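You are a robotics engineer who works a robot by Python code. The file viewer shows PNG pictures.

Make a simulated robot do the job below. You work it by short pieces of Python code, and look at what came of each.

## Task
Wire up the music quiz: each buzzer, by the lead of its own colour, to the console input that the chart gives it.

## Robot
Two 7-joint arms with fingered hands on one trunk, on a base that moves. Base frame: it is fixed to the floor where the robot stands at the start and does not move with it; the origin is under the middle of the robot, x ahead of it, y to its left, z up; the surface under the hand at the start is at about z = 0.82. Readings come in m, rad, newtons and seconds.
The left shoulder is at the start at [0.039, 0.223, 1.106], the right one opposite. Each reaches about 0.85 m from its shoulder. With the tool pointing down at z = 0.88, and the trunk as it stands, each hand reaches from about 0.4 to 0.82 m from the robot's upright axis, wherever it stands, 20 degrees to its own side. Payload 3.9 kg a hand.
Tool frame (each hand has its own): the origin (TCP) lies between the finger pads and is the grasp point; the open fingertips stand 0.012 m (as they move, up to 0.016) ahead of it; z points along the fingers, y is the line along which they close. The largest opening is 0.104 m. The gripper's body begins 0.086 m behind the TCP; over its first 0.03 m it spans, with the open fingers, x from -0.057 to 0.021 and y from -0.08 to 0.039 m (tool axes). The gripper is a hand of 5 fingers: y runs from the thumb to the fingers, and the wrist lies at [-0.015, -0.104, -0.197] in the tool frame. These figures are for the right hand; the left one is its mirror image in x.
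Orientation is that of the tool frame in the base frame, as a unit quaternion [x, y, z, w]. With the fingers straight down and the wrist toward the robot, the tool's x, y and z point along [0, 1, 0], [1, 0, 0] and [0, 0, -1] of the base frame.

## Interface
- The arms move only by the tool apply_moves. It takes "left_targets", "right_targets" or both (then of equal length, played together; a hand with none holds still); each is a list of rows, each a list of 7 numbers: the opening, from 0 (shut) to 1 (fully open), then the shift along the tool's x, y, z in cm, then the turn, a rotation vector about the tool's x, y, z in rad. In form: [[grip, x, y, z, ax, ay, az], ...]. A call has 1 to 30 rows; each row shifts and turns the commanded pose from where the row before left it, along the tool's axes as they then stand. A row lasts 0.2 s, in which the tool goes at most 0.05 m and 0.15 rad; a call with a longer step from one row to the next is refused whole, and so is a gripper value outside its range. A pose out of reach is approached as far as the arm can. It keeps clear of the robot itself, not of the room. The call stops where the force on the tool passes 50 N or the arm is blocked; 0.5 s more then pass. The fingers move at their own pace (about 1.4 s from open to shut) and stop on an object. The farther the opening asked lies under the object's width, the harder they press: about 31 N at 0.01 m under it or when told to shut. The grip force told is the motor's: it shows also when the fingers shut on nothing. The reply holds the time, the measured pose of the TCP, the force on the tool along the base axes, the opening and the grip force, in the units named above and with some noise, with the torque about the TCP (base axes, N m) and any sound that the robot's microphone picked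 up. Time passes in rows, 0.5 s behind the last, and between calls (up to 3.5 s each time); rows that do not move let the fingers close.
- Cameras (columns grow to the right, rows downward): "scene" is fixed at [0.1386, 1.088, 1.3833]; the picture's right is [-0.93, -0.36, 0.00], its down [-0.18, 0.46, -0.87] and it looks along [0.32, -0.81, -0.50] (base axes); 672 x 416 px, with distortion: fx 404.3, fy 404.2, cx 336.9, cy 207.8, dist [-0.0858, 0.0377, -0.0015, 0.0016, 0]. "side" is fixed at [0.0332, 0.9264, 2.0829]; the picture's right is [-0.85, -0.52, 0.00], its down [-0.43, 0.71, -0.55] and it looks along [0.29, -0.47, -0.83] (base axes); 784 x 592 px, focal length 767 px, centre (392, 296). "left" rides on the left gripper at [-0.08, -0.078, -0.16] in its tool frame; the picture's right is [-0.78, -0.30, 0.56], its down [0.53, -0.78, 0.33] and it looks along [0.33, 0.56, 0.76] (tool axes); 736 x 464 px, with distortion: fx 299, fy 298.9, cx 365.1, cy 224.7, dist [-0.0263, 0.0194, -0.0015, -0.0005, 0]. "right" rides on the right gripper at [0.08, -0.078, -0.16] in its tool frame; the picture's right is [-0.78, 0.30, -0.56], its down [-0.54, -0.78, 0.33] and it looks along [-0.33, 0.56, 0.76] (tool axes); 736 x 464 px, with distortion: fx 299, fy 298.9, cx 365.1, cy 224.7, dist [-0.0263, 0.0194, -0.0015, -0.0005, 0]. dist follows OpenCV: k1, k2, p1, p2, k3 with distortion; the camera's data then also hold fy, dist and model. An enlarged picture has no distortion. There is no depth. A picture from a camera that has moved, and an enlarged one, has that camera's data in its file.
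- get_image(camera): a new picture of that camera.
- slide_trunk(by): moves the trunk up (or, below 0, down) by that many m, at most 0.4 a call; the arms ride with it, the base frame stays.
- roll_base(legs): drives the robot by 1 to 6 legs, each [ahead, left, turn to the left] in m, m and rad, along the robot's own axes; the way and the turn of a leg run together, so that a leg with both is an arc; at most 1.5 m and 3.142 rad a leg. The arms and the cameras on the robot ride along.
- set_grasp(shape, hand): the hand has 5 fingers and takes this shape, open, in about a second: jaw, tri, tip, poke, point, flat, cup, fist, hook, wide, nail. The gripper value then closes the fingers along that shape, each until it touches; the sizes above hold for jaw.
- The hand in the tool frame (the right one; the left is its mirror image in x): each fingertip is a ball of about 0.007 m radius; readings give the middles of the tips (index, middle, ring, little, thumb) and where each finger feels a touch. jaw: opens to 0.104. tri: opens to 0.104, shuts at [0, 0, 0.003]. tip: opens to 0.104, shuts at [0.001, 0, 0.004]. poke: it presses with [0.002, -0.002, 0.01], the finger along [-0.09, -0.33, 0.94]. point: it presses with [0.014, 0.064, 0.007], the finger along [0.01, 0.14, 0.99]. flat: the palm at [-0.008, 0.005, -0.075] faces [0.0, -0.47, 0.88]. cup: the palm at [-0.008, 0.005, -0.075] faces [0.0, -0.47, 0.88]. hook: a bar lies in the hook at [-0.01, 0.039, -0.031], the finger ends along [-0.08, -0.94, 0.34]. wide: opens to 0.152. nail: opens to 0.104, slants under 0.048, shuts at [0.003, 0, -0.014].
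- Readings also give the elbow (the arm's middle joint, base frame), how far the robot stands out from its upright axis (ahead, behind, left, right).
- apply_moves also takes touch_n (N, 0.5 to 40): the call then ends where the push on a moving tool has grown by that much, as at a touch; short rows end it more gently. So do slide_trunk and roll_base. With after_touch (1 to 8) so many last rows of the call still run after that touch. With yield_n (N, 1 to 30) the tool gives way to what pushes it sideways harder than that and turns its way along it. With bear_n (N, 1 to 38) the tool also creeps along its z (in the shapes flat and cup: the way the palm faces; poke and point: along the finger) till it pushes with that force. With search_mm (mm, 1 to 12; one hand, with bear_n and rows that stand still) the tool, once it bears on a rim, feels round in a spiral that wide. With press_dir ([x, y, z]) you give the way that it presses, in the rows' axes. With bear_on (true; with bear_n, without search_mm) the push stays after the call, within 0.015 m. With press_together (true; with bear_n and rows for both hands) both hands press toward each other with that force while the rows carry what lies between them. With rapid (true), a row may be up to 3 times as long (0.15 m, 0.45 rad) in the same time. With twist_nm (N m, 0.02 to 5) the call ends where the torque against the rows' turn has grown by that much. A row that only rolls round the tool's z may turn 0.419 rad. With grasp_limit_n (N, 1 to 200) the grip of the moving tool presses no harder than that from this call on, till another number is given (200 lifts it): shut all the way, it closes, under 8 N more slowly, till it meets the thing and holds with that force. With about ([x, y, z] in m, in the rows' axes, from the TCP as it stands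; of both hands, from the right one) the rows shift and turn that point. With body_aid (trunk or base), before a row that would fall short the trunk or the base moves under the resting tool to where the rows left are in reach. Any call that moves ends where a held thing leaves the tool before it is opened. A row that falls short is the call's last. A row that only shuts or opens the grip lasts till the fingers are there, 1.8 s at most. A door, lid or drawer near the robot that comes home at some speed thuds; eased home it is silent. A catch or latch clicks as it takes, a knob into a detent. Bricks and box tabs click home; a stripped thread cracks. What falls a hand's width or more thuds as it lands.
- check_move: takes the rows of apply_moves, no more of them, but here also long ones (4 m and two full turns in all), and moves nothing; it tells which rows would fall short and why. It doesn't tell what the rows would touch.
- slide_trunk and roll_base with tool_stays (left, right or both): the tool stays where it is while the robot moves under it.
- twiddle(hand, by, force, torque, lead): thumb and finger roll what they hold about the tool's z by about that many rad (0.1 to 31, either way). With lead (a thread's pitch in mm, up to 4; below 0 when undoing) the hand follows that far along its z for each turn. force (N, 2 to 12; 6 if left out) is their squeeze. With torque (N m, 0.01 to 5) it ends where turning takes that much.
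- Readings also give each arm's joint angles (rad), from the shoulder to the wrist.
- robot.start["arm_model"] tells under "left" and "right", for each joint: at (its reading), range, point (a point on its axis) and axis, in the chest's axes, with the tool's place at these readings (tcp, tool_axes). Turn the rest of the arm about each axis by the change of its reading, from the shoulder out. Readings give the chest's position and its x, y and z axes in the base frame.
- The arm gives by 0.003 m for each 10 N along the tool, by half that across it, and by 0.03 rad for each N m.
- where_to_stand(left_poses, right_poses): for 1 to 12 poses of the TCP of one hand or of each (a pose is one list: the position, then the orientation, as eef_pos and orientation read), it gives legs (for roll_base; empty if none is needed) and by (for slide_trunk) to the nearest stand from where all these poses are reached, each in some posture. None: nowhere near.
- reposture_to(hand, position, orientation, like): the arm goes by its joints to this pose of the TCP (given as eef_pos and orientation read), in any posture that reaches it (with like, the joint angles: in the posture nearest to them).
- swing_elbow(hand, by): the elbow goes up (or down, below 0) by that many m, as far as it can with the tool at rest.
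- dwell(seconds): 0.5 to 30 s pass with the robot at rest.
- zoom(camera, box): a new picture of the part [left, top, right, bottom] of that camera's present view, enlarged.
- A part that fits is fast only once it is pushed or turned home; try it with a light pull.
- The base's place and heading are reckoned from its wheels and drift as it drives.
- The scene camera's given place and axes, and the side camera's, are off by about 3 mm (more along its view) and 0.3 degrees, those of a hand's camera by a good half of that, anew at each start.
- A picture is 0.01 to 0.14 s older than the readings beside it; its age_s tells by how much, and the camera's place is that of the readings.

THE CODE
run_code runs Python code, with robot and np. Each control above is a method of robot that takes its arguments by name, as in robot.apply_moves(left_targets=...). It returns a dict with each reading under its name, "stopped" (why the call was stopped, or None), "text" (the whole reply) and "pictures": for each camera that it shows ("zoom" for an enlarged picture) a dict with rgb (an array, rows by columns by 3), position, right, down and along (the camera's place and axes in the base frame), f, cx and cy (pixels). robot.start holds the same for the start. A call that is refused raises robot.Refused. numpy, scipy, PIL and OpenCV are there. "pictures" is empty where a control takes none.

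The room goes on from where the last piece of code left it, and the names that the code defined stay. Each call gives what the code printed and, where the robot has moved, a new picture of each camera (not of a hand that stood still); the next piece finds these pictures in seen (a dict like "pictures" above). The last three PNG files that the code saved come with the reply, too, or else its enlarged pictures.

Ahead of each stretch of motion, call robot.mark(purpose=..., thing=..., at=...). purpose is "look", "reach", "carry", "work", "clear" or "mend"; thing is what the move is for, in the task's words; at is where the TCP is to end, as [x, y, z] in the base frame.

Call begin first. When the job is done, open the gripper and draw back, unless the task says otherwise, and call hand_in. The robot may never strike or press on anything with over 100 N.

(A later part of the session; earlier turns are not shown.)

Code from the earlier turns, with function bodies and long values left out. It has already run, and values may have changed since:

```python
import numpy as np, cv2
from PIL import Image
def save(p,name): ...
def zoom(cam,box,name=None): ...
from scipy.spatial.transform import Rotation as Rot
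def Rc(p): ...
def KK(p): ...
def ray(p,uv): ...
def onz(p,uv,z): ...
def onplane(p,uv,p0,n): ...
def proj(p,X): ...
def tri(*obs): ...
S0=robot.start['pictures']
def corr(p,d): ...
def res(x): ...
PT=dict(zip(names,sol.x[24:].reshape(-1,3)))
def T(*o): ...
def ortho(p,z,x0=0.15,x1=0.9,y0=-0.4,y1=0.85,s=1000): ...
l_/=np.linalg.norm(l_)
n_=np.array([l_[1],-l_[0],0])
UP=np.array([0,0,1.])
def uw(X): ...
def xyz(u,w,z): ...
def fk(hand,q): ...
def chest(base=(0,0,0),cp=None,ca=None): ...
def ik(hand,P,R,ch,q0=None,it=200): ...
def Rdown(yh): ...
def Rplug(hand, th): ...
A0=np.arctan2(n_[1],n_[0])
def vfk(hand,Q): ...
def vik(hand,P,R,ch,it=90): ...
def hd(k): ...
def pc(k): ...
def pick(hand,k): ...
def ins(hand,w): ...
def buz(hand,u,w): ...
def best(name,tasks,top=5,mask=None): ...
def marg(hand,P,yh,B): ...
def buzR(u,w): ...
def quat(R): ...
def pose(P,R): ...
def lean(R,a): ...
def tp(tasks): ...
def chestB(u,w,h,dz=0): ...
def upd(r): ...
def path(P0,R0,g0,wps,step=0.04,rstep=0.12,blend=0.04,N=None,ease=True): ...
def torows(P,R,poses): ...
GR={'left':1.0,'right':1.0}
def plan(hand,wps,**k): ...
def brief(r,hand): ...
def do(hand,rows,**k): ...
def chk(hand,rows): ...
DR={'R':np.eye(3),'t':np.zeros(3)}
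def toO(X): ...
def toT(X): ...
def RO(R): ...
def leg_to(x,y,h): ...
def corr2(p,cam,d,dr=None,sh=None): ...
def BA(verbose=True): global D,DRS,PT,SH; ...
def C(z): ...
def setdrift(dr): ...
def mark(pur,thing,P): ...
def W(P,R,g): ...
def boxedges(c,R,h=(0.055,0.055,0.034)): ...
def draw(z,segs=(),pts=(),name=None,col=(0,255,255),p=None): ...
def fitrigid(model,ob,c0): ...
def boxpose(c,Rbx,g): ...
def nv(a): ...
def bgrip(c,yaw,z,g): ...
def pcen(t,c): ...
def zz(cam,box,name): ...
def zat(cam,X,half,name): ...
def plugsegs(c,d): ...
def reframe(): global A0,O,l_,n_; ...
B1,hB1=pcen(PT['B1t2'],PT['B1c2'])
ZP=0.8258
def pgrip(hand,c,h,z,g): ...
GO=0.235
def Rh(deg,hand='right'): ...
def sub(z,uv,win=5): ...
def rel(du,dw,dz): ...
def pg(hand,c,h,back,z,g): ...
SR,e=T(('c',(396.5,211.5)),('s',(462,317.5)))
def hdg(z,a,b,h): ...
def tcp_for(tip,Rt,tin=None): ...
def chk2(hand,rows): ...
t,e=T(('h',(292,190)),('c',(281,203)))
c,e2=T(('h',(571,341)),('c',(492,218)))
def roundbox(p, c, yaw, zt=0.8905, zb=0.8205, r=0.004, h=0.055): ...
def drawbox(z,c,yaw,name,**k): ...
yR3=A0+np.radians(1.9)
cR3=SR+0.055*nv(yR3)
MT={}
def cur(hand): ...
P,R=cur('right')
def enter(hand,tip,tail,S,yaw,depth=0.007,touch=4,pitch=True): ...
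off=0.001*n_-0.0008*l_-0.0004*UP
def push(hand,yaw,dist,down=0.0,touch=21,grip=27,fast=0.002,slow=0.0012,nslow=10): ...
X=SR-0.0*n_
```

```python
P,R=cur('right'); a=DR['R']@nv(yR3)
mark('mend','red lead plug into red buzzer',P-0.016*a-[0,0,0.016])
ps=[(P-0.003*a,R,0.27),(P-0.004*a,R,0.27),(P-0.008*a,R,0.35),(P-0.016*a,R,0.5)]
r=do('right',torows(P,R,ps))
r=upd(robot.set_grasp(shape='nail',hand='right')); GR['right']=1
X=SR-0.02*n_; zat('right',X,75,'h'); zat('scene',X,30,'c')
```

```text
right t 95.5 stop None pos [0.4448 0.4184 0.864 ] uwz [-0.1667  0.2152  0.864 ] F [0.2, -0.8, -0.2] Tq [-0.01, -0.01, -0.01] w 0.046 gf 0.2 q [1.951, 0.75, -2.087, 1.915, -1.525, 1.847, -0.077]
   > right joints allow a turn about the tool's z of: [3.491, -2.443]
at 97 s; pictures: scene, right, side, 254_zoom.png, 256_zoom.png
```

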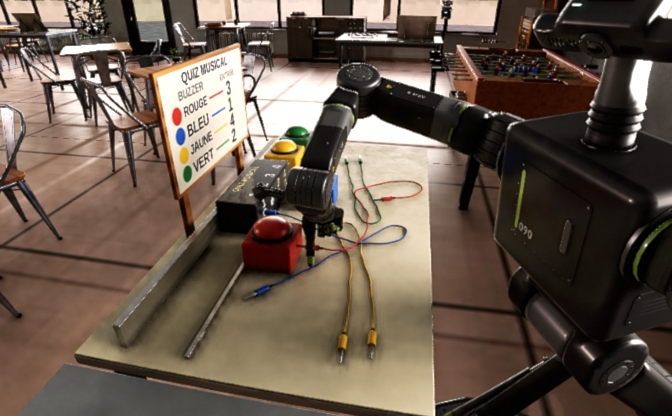

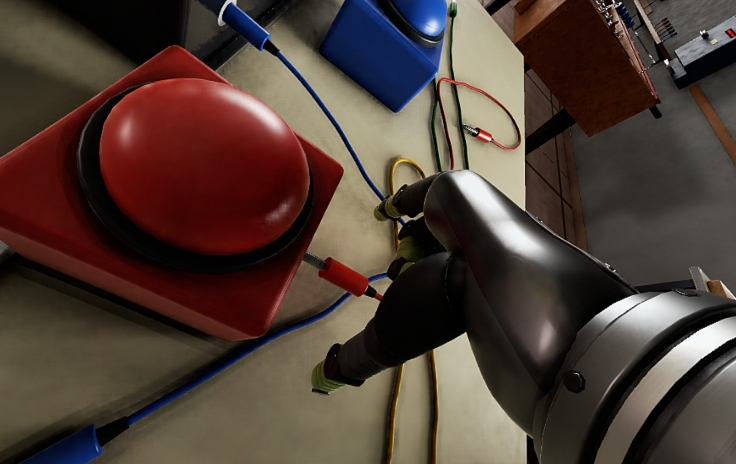

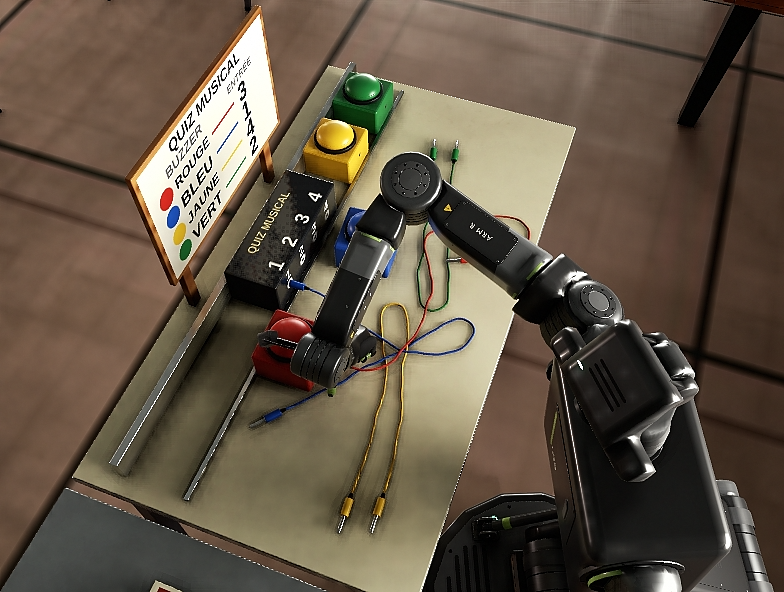

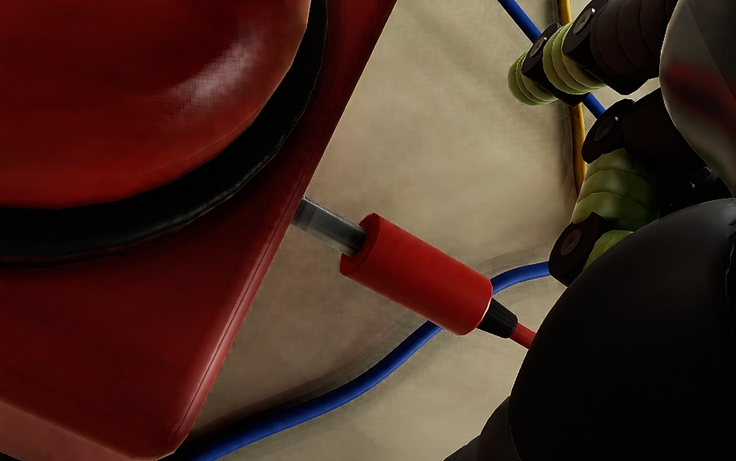

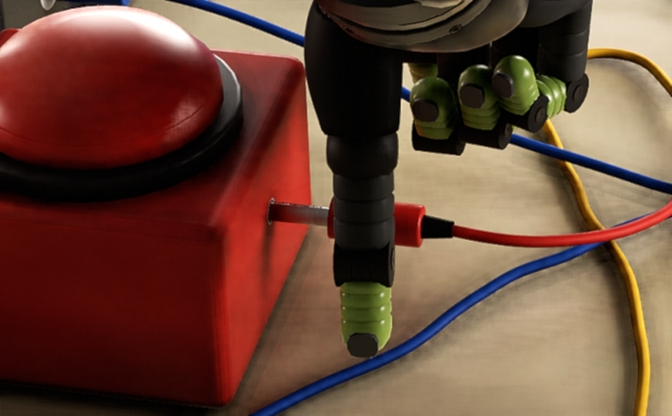

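```python
c,e=T(('h',(512,329)),('c',(453,230))); bf,e2=T(('h',(360,243)),('c',(331,219)))
S2=onz(C('c'),(272,210),0.8617); print(uw(c),e,uw(bf),e2,uw(S2))
P,R=cur('right'); print(uw(toT(P)),R.T@(toO(c)-P),R.T@(toO(bf)-P))
print(hdg('c',(218,405),(0,383),0.82))
```

```text
[-0.1811  0.2204  0.8618] [0.2, 0.2] [-0.1411  0.2214  0.8619] [0.5, 0.5] [-0.1206  0.2203  0.8617]
[-0.1679  0.2183  0.8639] [-0.0132 -0.002   0.0021] [ 0.0268 -0.0033  0.002 ]
1.6702954404421264
at 97 s; pictures: none, as the robot has not moved
```

```python
rows=[[0.45,0.03,-0.03,0.3,0,0,0],[GO,0.03,-0.04,0.6,0,0,0],[GO,0.02,-0.03,0.65,0,0,0],[GO,0,0,0,0,0,0],[GO,0,0,0,0,0,0],[0,0,0,0,0,0,0]]
r=do('right',rows,grasp_limit_n=28); print(r['right_fingertips'],r.get('right_touch'))
mark('work','red lead plug into red buzzer',toO(S2-0.026*nv(yR3)+[0,0,-0.013]))
r=push('right',A0+np.radians(1.5),0.030,down=0.001,touch=21,grip=28,fast=0.0015)
X=SR-0.0*n_; zat('scene',X,40,'c')
```

```text
right t 99.4 stop None pos [0.4449 0.4212 0.8483] uwz [-0.166   0.2179  0.8483] F [-0.7, 1.0, 0.3] Tq [0.01, -0.01, 0.03] w 0.0043 gf 28.1 q [1.918, 0.74, -2.096, 1.904, -1.548, 1.822, -0.068]
   > right joints allow a turn about the tool's z of: [3.491, -2.618]
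[[0.0041, 0.008, -0.0128], [-0.0097, -0.0042, -0.053], [-0.0253, -0.0072, -0.0609], [-0.0361, -0.0073, -0.0674], [0.0032, -0.0133, -0.0149]] [[0.0032, 0.0033, -0.0126], None, None, None, [0.0027, -0.0089, -0.0132]]
right t 103.2 stop stopped in row 16 (right hand): the force on the tool changed by as much as was asked; the commanded pose now lies on the row's line, as far along as the tool got pos [0.4552 0.423  0.848 ] uwz [-0.1556  0.2176  0.848 ] F [-6.6, -0.5, 2.5] Tq [0.01, -0.13, -0.04] w 0.0038 gf 27.6 q [1.913, 0.735, -2.093, 1.859, -1.56, 1.822, -0.106]
   > right joints allow a turn about the tool's z of: [3.491, -2.443]
   > stopped in row 16 (right hand): the force on the tool changed by as much as was asked; the commanded pose now lies on the row's line, as far along as the tool got
[[0.0033, 0.0073, -0.0141], [-0.0078, -0.0033, -0.0594], [-0.0254, -0.0045, -0.0646], [-0.0371, -0.005, -0.0711], [0.0, -0.013, -0.0152]] [[0.0029, 0.0052, -0.0122], None, None, None, [0.001, -0.0095, -0.0137]]
at 103 s; pictures: scene, right, side, 263_zoom.png
```

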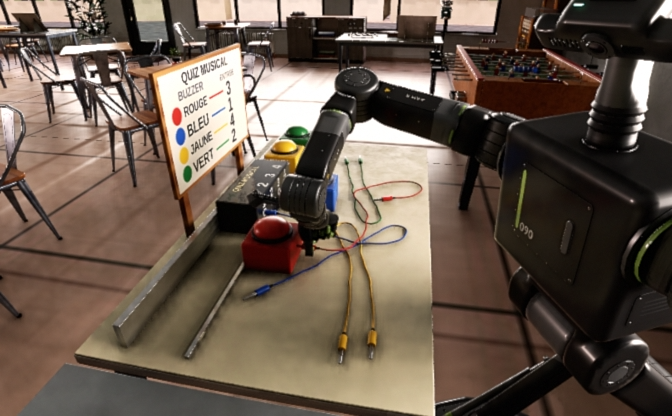

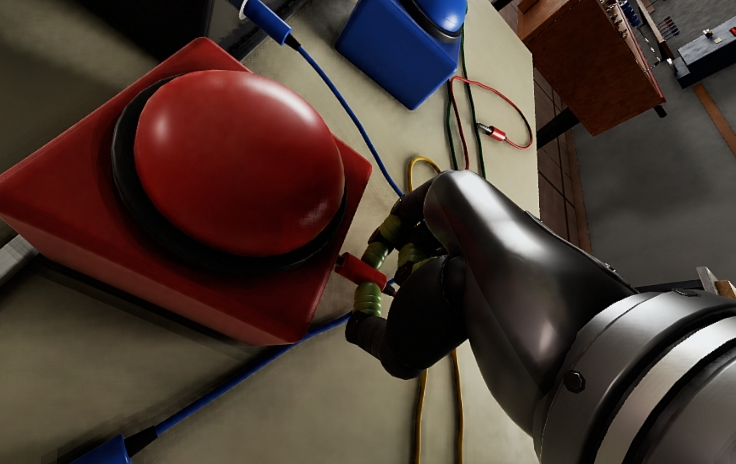

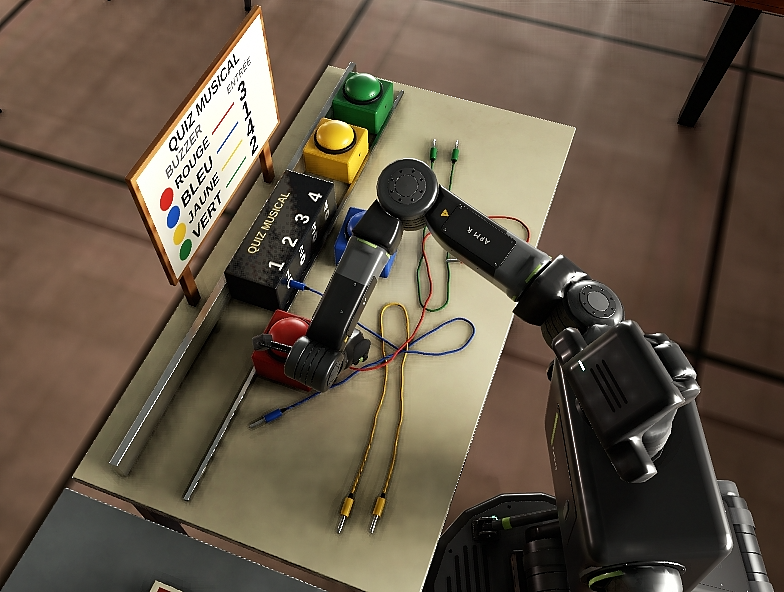

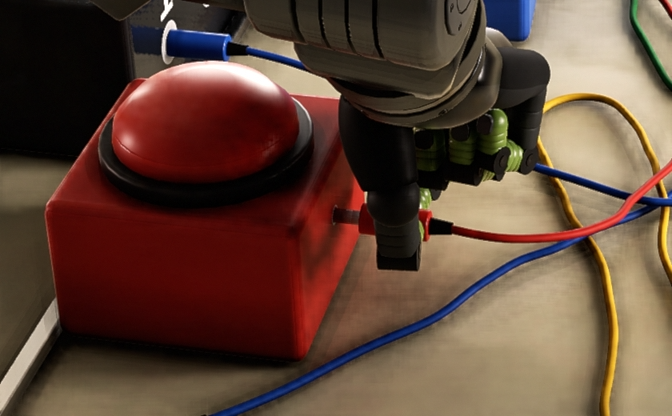

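```python
def push(hand,yaw,dist,up=0.0,left=0.0,touch=21,grip=28,fast=0.002,slow=0.0012,nslow=10,**k):
    P,R=cur(hand); a=DR['R']@nv(yaw); s_=np.cross(UP,a); d1=max(dist-slow*nslow,0); n1=int(np.ceil(d1/fast))
    ss=list(np.linspace(0,d1,n1+1)[1:])+list(np.linspace(d1,dist,nslow+1)[1:])
    ps=[(P+s*a+(UP*up+s_*left)*min(1,s/0.008),R,0) for s in ss]
    if touch: k['touch_n']=touch
    r=do(hand,torows(P,R,ps),grasp_limit_n=grip,**k); print(r[hand+'_fingertips'],r.get(hand+'_touch')); return r
r=push('right',A0+np.radians(1.5),0.019,up=0.0018,left=0.0018,touch=18,grip=31,fast=0.0015)
X=SR-0.0*n_; zat('scene',X,40,'c')
```

```text
right t 106.3 stop None pos [0.469  0.4271 0.8492] uwz [-0.1412  0.2188  0.8492] F [-17.4, -4.8, 3.6] Tq [0.06, -0.24, -0.16] w 0.003 gf 31.3 q [1.904, 0.721, -2.089, 1.792, -1.566, 1.822, -0.159]
   > right joints allow a turn about the tool's z of: [3.491, -2.443]
   > heard: snap
[[0.0035, 0.009, -0.0114], [-0.0078, -0.0033, -0.0594], [-0.0254, -0.0045, -0.0646], [-0.0371, -0.005, -0.0711], [-0.0003, -0.0119, -0.0152]] [[0.0034, 0.005, -0.0118], None, None, None, [-0.0009, -0.008, -0.0128]]
at 106 s; pictures: scene, right, side, 268_zoom.png
```

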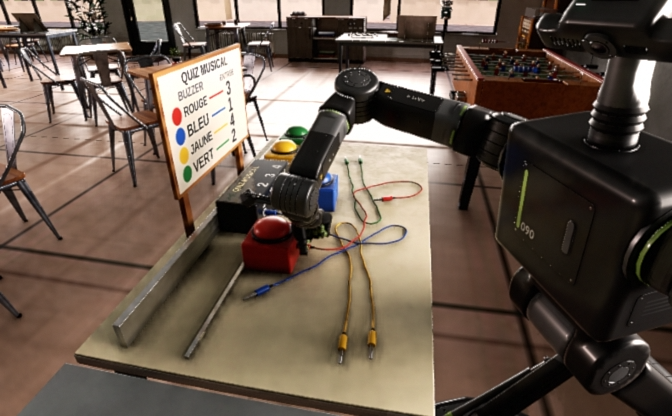

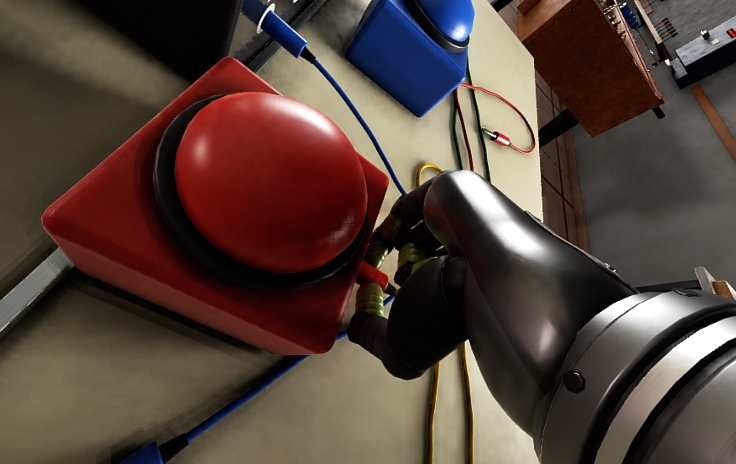

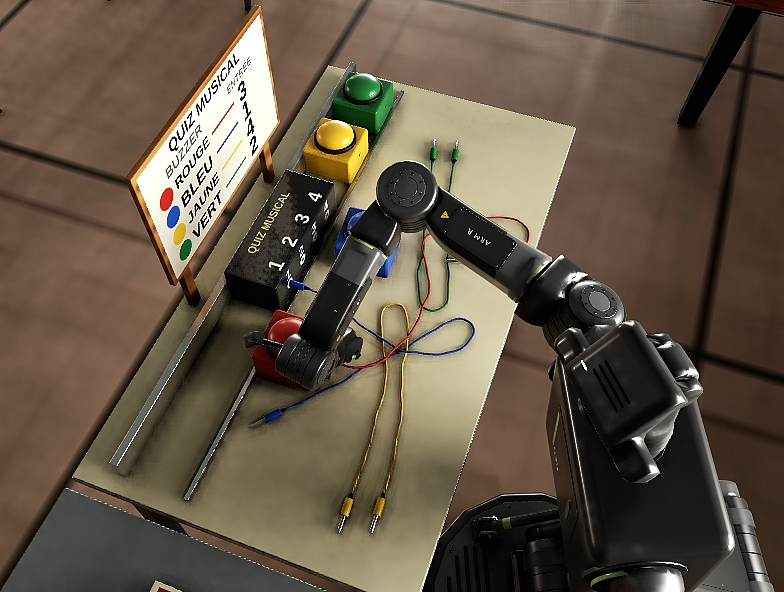

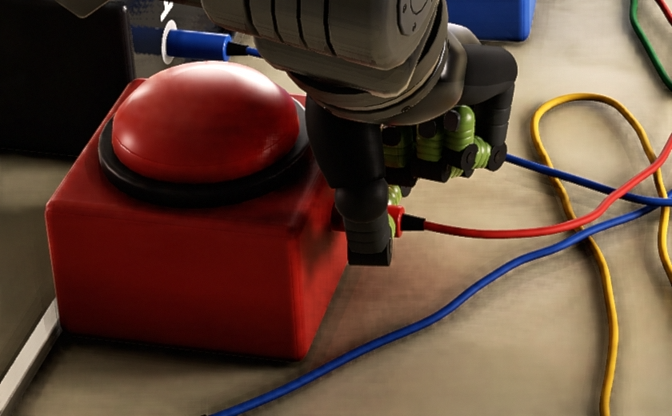

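```python
def tug(hand,yaw,F,pull=3.0,k=0.00053,up=0,left=0):
    P,R=cur(hand); a=DR['R']@nv(yaw); s_=np.cross(UP,a); d=(F+pull)*k
    ps=[(P-a*d*f-(UP*up+s_*left)*f,R,0) for f in (0.3,0.6,0.85,1,1,1)]
    r=do(hand,torows(P,R,ps)); print('pull',np.array(r[hand+'_wrist_force'])@a); return r
r=tug('right',A0+np.radians(1.5),18,up=0.0005,left=0.001)
zat('scene',SR,40,'c'); zat('scene',B1,25,'c2b'); zat('side',B1,30,'s')
```

```text
right t 107.6 stop None pos [0.467  0.4246 0.8501] uwz [-0.1437  0.2168  0.8501] F [0.4, 1.3, 2.6] Tq [0.0, -0.02, -0.04] w 0.0032 gf 30.8 q [1.908, 0.731, -2.086, 1.82, -1.569, 1.826, -0.138]
   > right joints allow a turn about the tool's z of: [3.491, -2.443]
pull 0.6847093663098719
at 108 s; pictures: scene, side, 273_zoom.png, 275_zoom.png, 277_zoom.png
```

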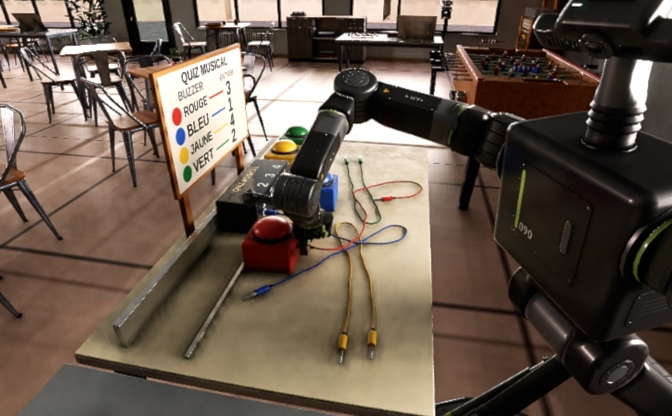

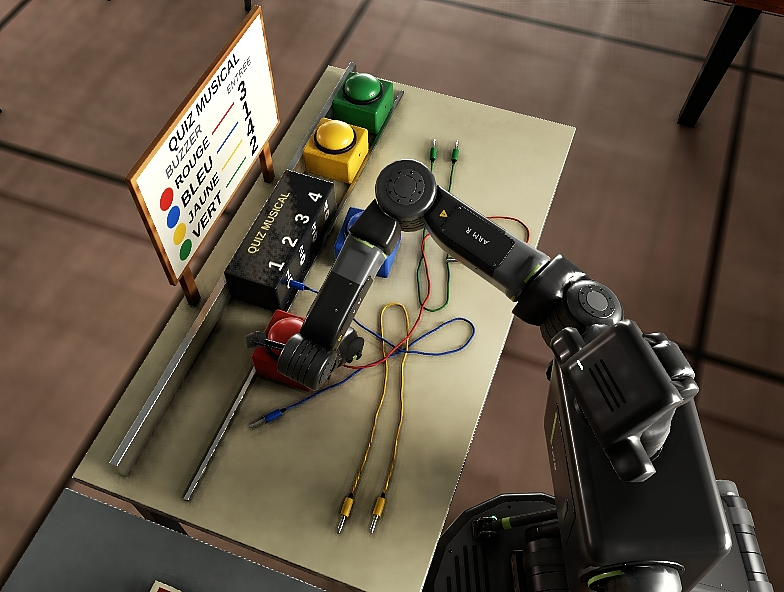

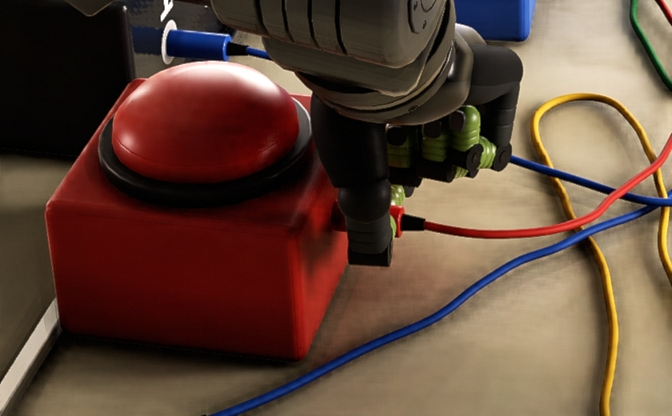

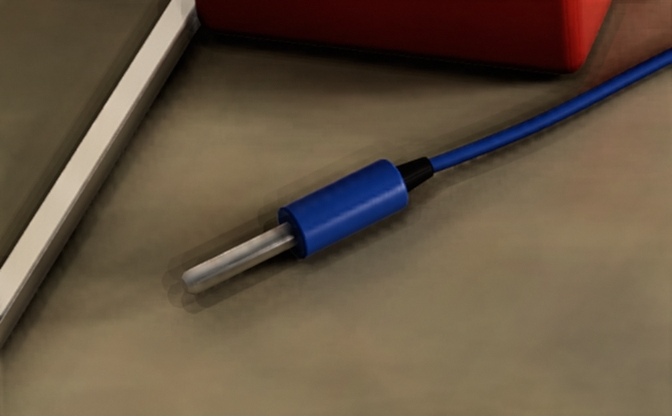

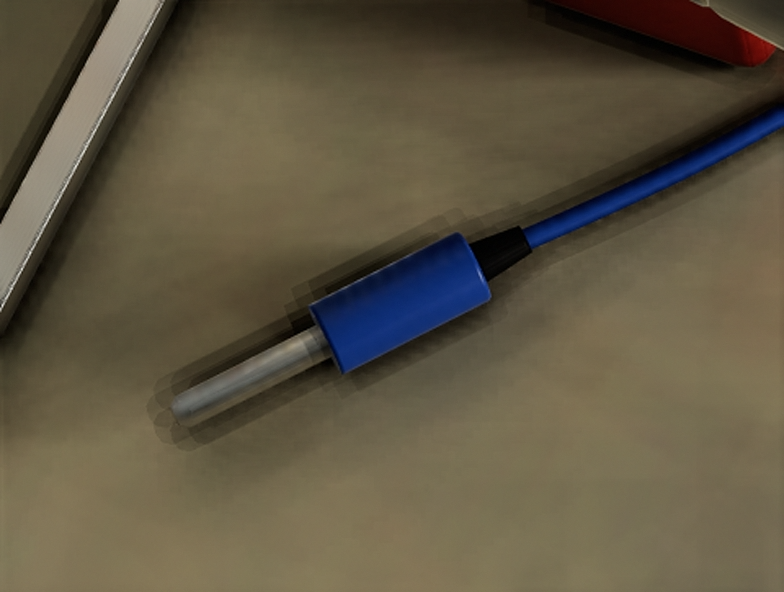

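```python
P,R=cur('right'); a=DR['R']@nv(A0+np.radians(1.5))
r=do('right',torows(P,R,[(P-a*d,R,0) for d in (0.002,0.004,0.004,0.004)])); print('pull',np.array(r['right_wrist_force'])@a)
t,e=T(('c2b',(185,282)),('s',(174,414))); c,e2=T(('c2b',(431,166)),('s',(527,238))); print(uw(t),e,uw(c),e2)
B1,hB1=pcen(t,c); print(uw(B1),np.degrees(hB1-A0))
zat('scene',SR,40,'c')
```

```text
right t 108.5 stop None pos [0.4645 0.4243 0.8492] uwz [-0.1462  0.217   0.8492] F [2.5, 0.5, 2.5] Tq [-0.03, -0.01, 0.01] w 0.0032 gf 30.5 q [1.909, 0.733, -2.086, 1.833, -1.569, 1.827, -0.129]
   > right joints allow a turn about the tool's z of: [3.491, -2.443]
pull 2.548233365668095
[-0.0488  0.3758  0.8276] [0.1, 0.1] [-0.0934  0.3215  0.8259] [0.2, 0.2]
[-0.0774  0.3409  0.8267] 50.601718361461394
at 109 s; pictures: scene, side, 282_zoom.png
```

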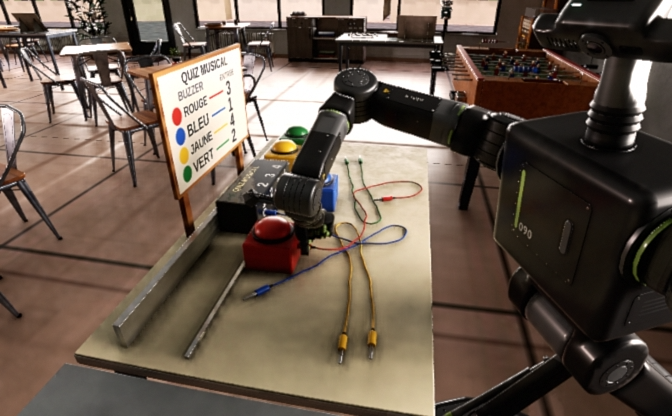

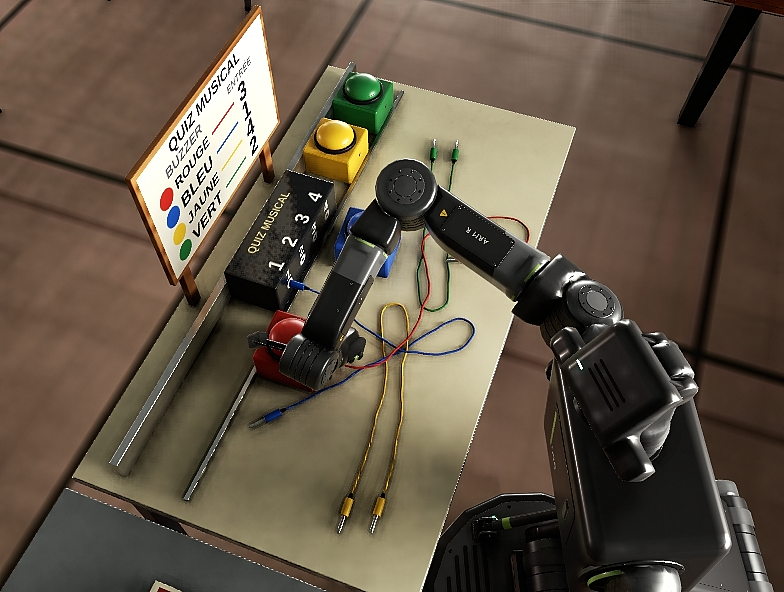

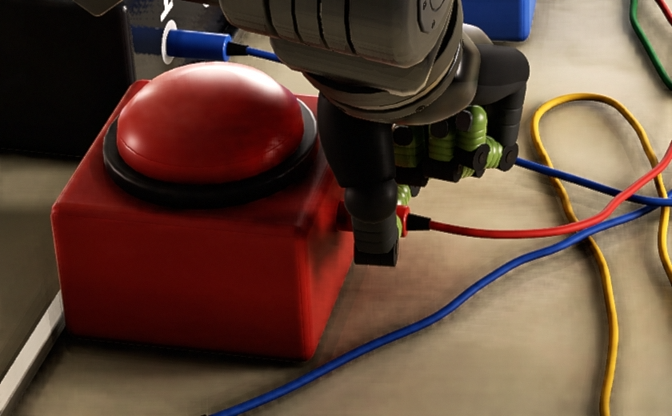

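```python
PIN={'right':np.array([0.003,-0.001,-0.0135]),'left':np.array([-0.003,-0.001,-0.0135])}
def npose(hand,c,h,z,g,back=0.007,pitch=0):
    R=lean(Rplug(hand,h),np.radians(-pitch if hand=='right' else pitch))
    return W(c*np.array([1,1,0])-back*nv(h)+[0,0,z]-R@PIN[hand],R,g)
def release(hand,g=None):
    g=GO if g is None else g
    P,R=cur(hand); GR[hand]=g; return P,R,[[g,0,0,0,0,0,0]]*2
P,R,rows=release('right')
wp=[(P+rel(-0.004,0,0.035),R,GO),W(xyz(-0.15,0.27,0.915),Rh(18),GO),npose('right',B1+0.008*l_,hB1,0.905,GO,pitch=4),npose('right',B1,hB1,0.85,GO,pitch=4)]
rows+=torows(P,R,path(P,R,GO,wp,step=0.03,rstep=0.1,blend=0.03))
if chk2('right',rows):
    mark('reach','blue lead plug',npose('right',B1,hB1,0.8286,GO,pitch=4)[0])
    r=do('right',rows); zat('right',B1,60,'h'); zat('scene',B1+[0,0,0.03],45,'c')
```

```text
16 every row is in reach
right t 113.3 stop None pos [0.4993 0.5466 0.8346] uwz [-0.0875  0.3297  0.8346] F [-1.4, 0.5, 0.4] Tq [-0.01, -0.01, 0.01] w 0.0256 gf 0.0 q [1.887, 0.489, -2.114, 1.682, -1.883, 1.581, -0.874]
   > right joints allow a turn about the tool's z of: [4.363, -1.571]
at 113 s; pictures: scene, right, side, 288_zoom.png, 290_zoom.png
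```

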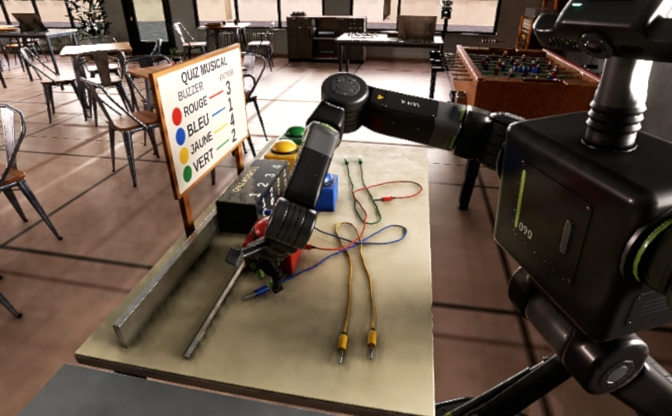

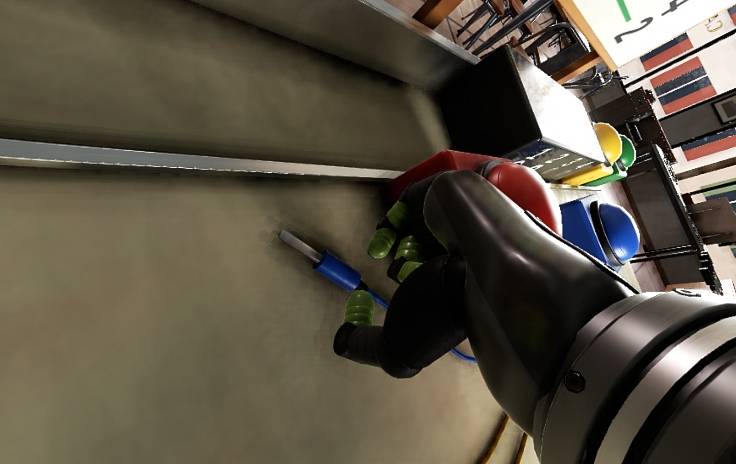

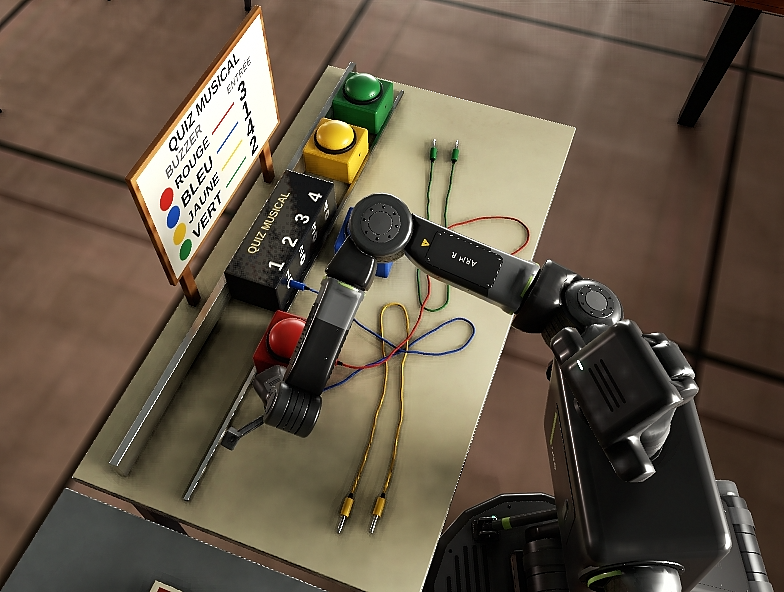

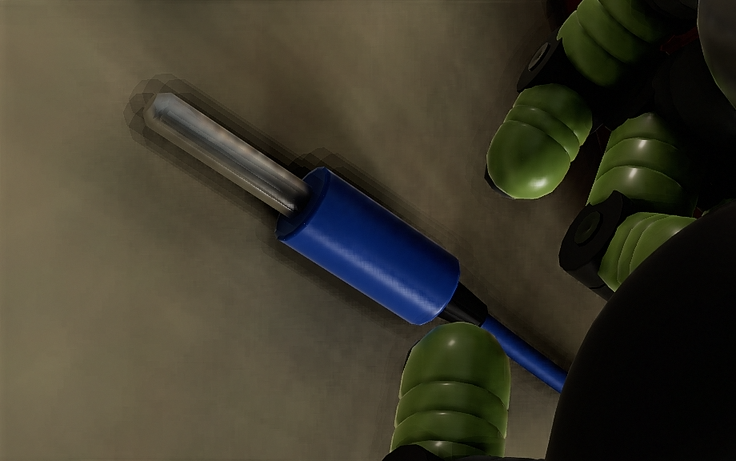

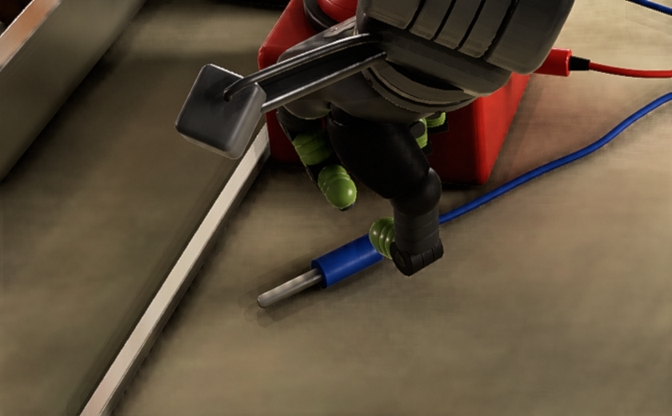

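```python
def pinch(hand,c,h,back=0.007,pitch=0,ztab=0.8286):
    rows=plan(hand,[npose(hand,c,h,ztab+0.003,GO,back,pitch)],step=0.008)
    r=do(hand,rows)
    r=do(hand,[[GO,0,0,0,0,0,0]]*3+[[0,0,0,0,0,0,0]],bear_n=3,grasp_limit_n=5); print(r[hand+'_fingertips'],r.get(hand+'_touch'))
    return r
def lift(hand,n=4):
    P,R=cur(hand); r=do(hand,torows(P,R,[(P+UP*0.008*i,R,0) for i in range(1,n+1)])); print(r[hand+'_fingertips'],r.get(hand+'_touch')); return r
B1,hB1=pcen(onz(C('h'),(151,102),ZP+0.0007),onz(C('h'),(483,321),ZP+0.0007)); print(uw(B1),np.degrees(hB1-A0))
r=pinch('right',B1,hB1,pitch=4)
mark('carry','blue lead plug to blue buzzer',toO(PT['bB']-0.026*n_-[0,0,0.013]))
r=lift('right',3)
zat('right',B1+[0,0,0.024],60,'h'); zat('scene',B1+[0,0,0.03],35,'c'); zat('scene',PT['bB'],35,'cb')
```

```text
[-0.0804  0.3405  0.8265] 50.20263671597325
right t 114.5 stop None pos [0.5026 0.5487 0.8154] uwz [-0.0838  0.3311  0.8154] F [-0.3, -0.1, -0.1] Tq [0.0, -0.02, -0.04] w 0.0256 gf 0.1 q [1.85, 0.482, -2.126, 1.658, -1.915, 1.548, -0.862]
   > right joints allow a turn about the tool's z of: [4.363, -1.571]
right t 116.7 stop None pos [0.5031 0.5473 0.8131] uwz [-0.0836  0.3297  0.8131] F [0.7, -0.5, 2.9] Tq [-0.03, -0.01, 0.03] w 0.0102 gf 5.6 q [1.845, 0.48, -2.128, 1.656, -1.92, 1.545, -0.859]
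   > right joints allow a turn about the tool's z of: [4.363, -1.571]
[[0.0031, 0.0115, -0.0144], [-0.0083, -0.0031, -0.0533], [-0.025, -0.0067, -0.06], [-0.0359, -0.008, -0.0668], [0.0034, -0.0137, -0.0155]] [[0.0035, 0.0093, -0.0111], None, None, None, [0.0029, -0.0075, -0.0152]]
right t 117.7 stop None pos [0.5032 0.5467 0.8381] uwz [-0.0836  0.3291  0.8381] F [-0.6, 0.3, 0.1] Tq [-0.01, 0.0, 0.04] w 0.0094 gf 5.3 q [1.888, 0.496, -2.108, 1.679, -1.89, 1.576, -0.881]
   > right joints allow a turn about the tool's z of: [4.363, -1.571]
[[0.0031, 0.0115, -0.0144], [-0.0072, -0.0029, -0.0571], [-0.0247, -0.0065, -0.0635], [-0.0362, -0.0061, -0.0686], [0.0034, -0.0137, -0.0155]] [[0.0028, 0.0061, -0.0142], None, None, None, [0.0033, -0.0081, -0.0153]]
at 118 s; pictures: scene, right, side, 298_zoom.png, 300_zoom.png, 302_zoom.png
```

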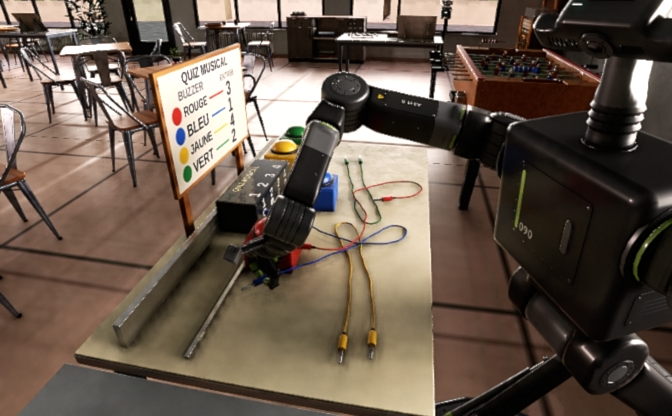

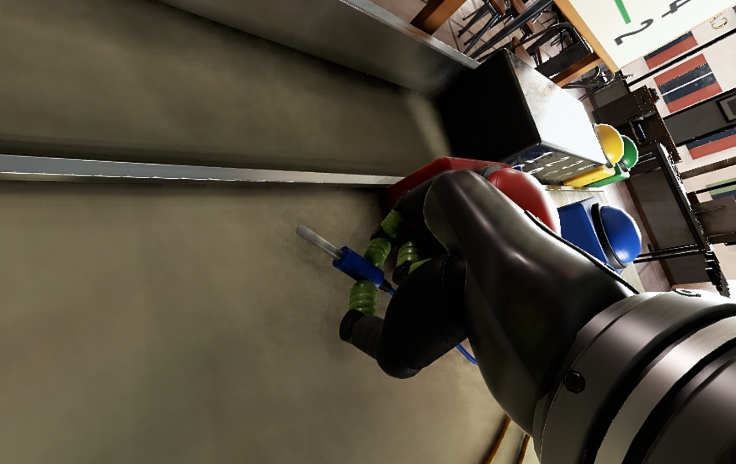

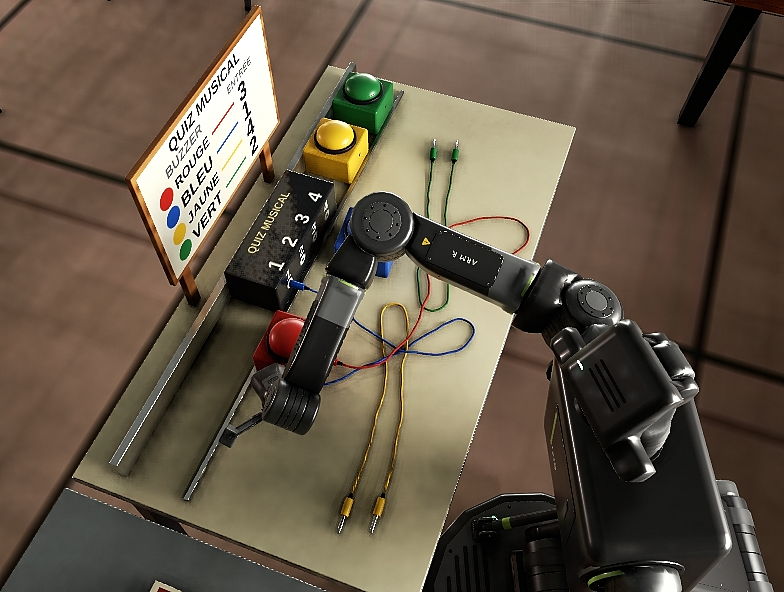

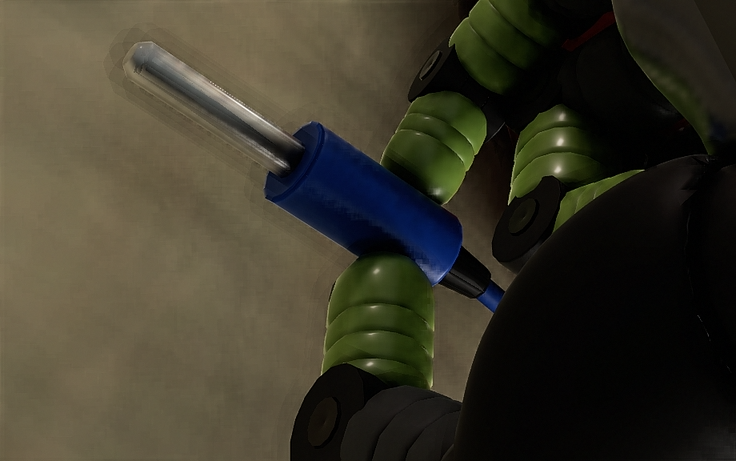

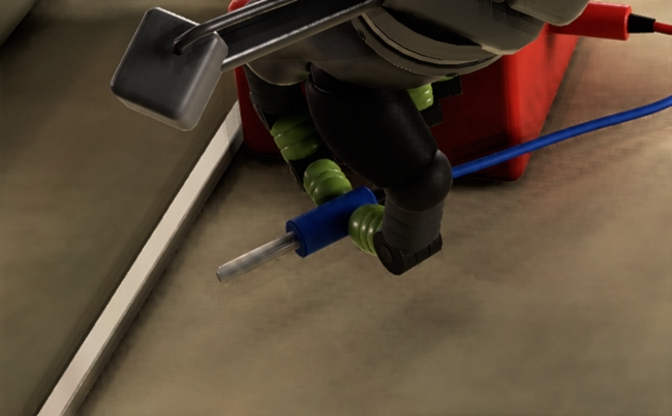

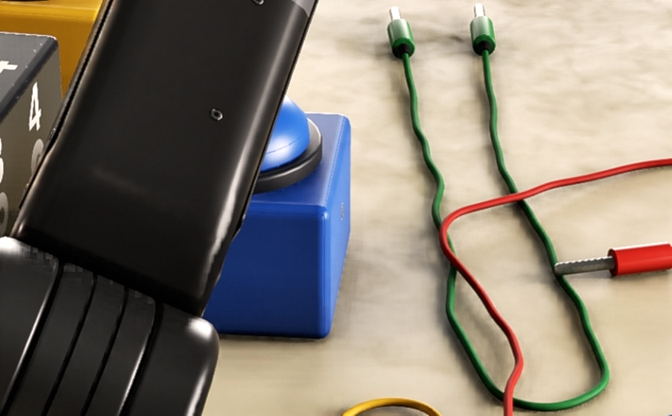

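```python
def Rp(deg,pitch=0,hand='right'): return lean(Rh(deg,hand),np.radians(-pitch if hand=='right' else pitch))
SB=PT['bB'].copy(); yB=np.radians(15.6); dB=np.degrees(yB-A0)
tipin=np.array([0.003+0.052*np.cos(np.radians(4)),-0.001,-0.0135-0.052*np.sin(np.radians(4))])
RS=Rp(dB,4); print(RS@(tipin-PIN['right']))
pre=tcp_for(SB-0.011*nv(yB),RS); print(uw(pre))
V={'a':[W(xyz(-0.095,0.338,0.885),Rp(50,4),0),W(xyz(-0.175,0.30,0.90),Rp(45,4),0),W(xyz(-0.20,0.15,0.90),Rp(32,4),0),W(xyz(-0.222,0.0,0.875),Rp(14,4),0),W(pre,RS,0)]}
for k,wp in V.items():
    chk2('right',plan('right',wp,step=0.03,rstep=0.11))
    chk2('right',plan('right',wp+[W(pre+0.09*nv(yB),RS,0),W(pre-0.04*nv(yB),RS,0)],step=0.04,rstep=0.12,blend=0.001))
```

```text
[0.0501 0.014  0.    ]
[-0.2249 -0.0706  0.8479]
20 every row is in reach
21 every row is in reach
at 118 s; pictures: scene, side
```

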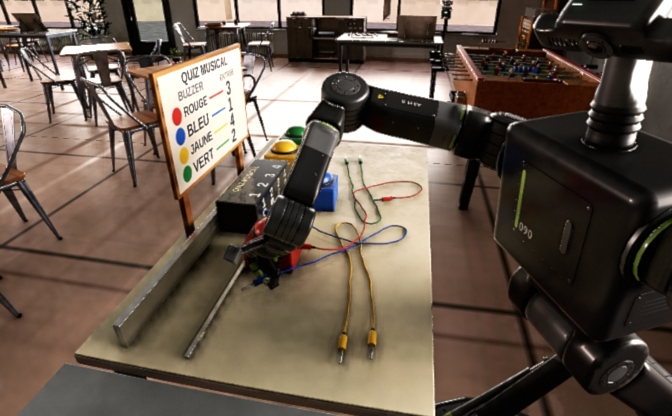

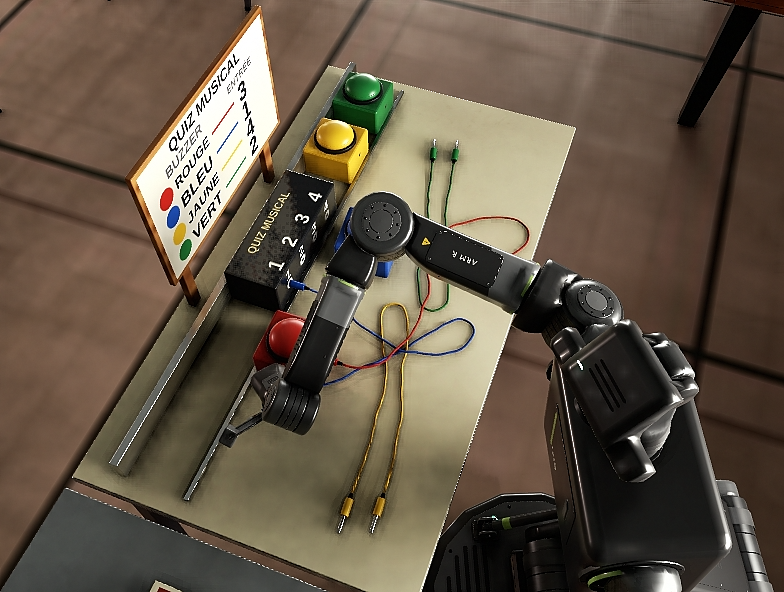

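```python
rows=plan('right',V['a'],step=0.028,rstep=0.1)
if chk2('right',rows):
    r=do('right',rows,grasp_limit_n=11); print(r['right_fingertips'],r.get('right_touch'))
    X=SB-0.03*n_; zat('right',X,95,'h'); zat('scene',X,25,'c'); zat('side',X,40,'s')
```

```text
21 every row is in reach
right t 122.9 stop None pos [0.4467 0.1262 0.8484] uwz [-0.2237 -0.0714  0.8484] F [0.2, -1.0, -0.9] Tq [0.03, 0.01, -0.02] w 0.0077 gf 10.6 q [1.997, 1.777, -2.093, 2.196, -2.189, 1.934, -0.901]
   > right joints allow a turn about the tool's z of: [0.349, -1.571]
[[0.0047, 0.0099, -0.0145], [-0.0087, -0.0025, -0.0575], [-0.0254, -0.0039, -0.0647], [-0.0368, -0.0049, -0.0696], [0.0031, -0.0138, -0.015]] [[0.0038, 0.0047, -0.0134], None, None, None, [0.0027, -0.0086, -0.0144]]
at 123 s; pictures: scene, right, side, 313_zoom.png, 315_zoom.png, 317_zoom.png
```

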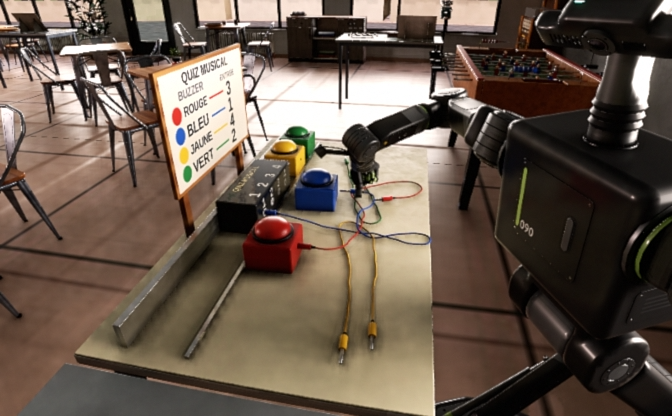

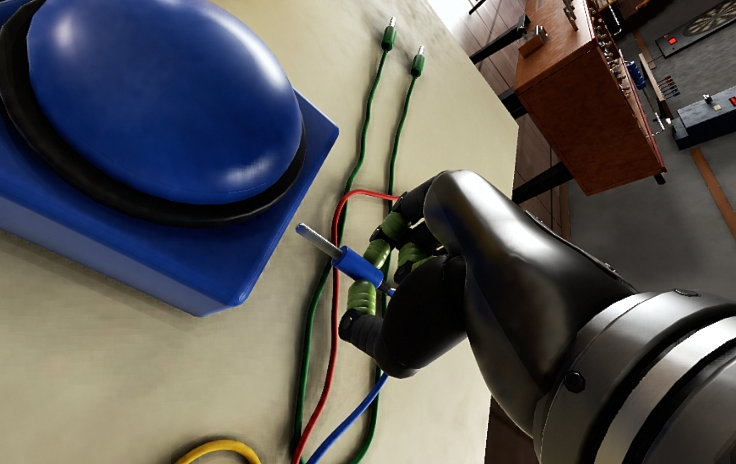

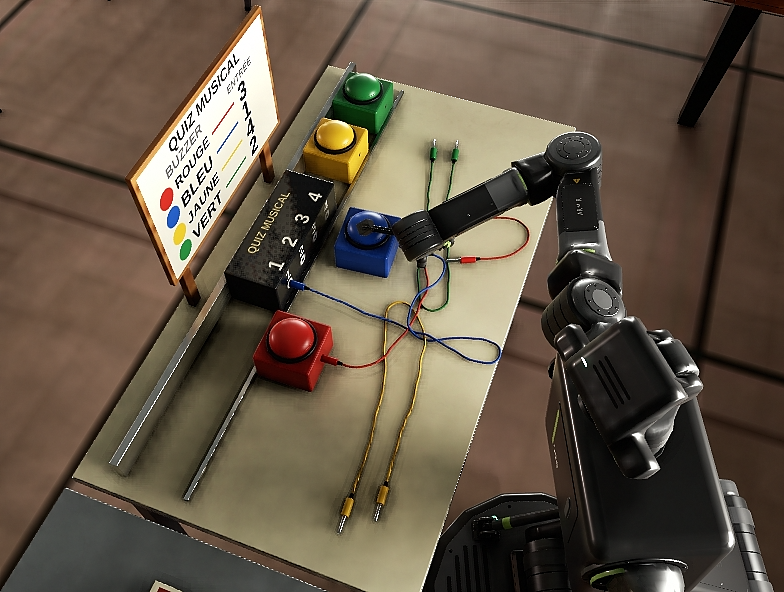

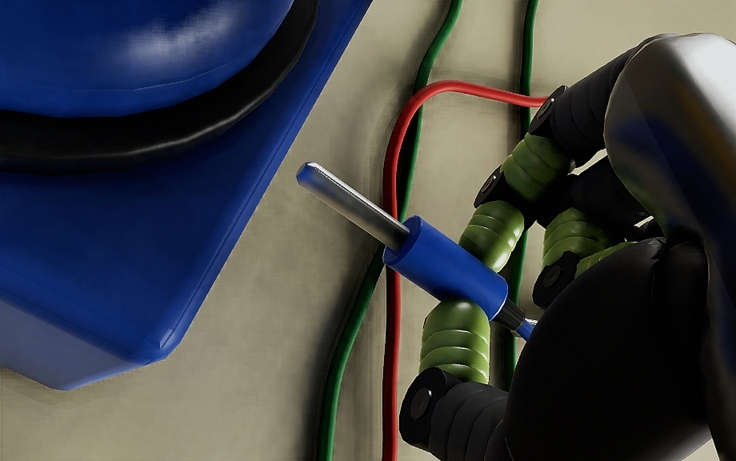

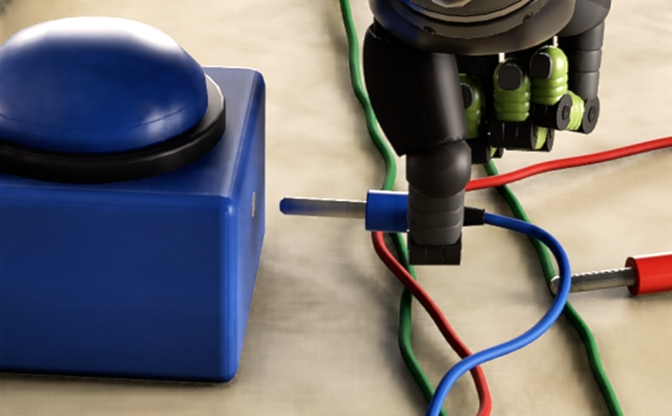

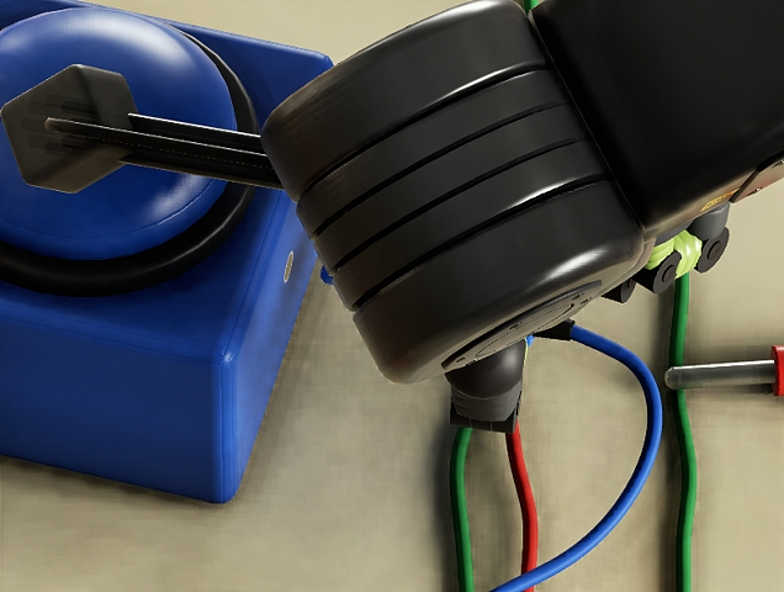

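```python
SB,e=T(('c',(253.5,205)),('s',(289,267))); print(uw(SB),e,uw(PT['bB']))
for nm,ob in (('tip',[('h',(302,173)),('c',(280,205.5)),('s',(322,275))]),('tail',[('h',(521,325)),('c',(484,217)),('s',(572,331))])):
    print(nm,uw(T(*ob)[0]),T(*ob)[1],uw(T(*ob[:2])[0]),uw(T(*ob[1:])[0]))
t=T(('h',(302,173)),('c',(280,205.5)))[0]; c=T(('h',(521,325)),('c',(484,217)))[0]
P,R=cur('right'); print(R.T@(toO(t)-P),R.T@(toO(c)-P))
drawbox('h',SB+0.054*nv(yB),yB,'h.png',h=0.054,zt=0.8895);drawbox('s',SB+0.054*nv(yB),yB,'s.png',h=0.054,zt=0.8895)
```

```text
[-0.1586 -0.0641  0.8609] [0.1, 0.1] [-0.1583 -0.0641  0.8612]
tip [-0.1678 -0.0648  0.8611] [0.2, 0.1, 0.2] [-0.1677 -0.065   0.8611] [-0.1679 -0.0643  0.8614]
tail [-0.2372 -0.0699  0.8611] [0.2, 0.3, 0.4] [-0.2374 -0.0699  0.861 ] [-0.237  -0.0708  0.8604]
[ 0.0558  0.     -0.0163] [-0.0139 -0.0011 -0.0115]
at 123 s; pictures: h.png, s.png
```

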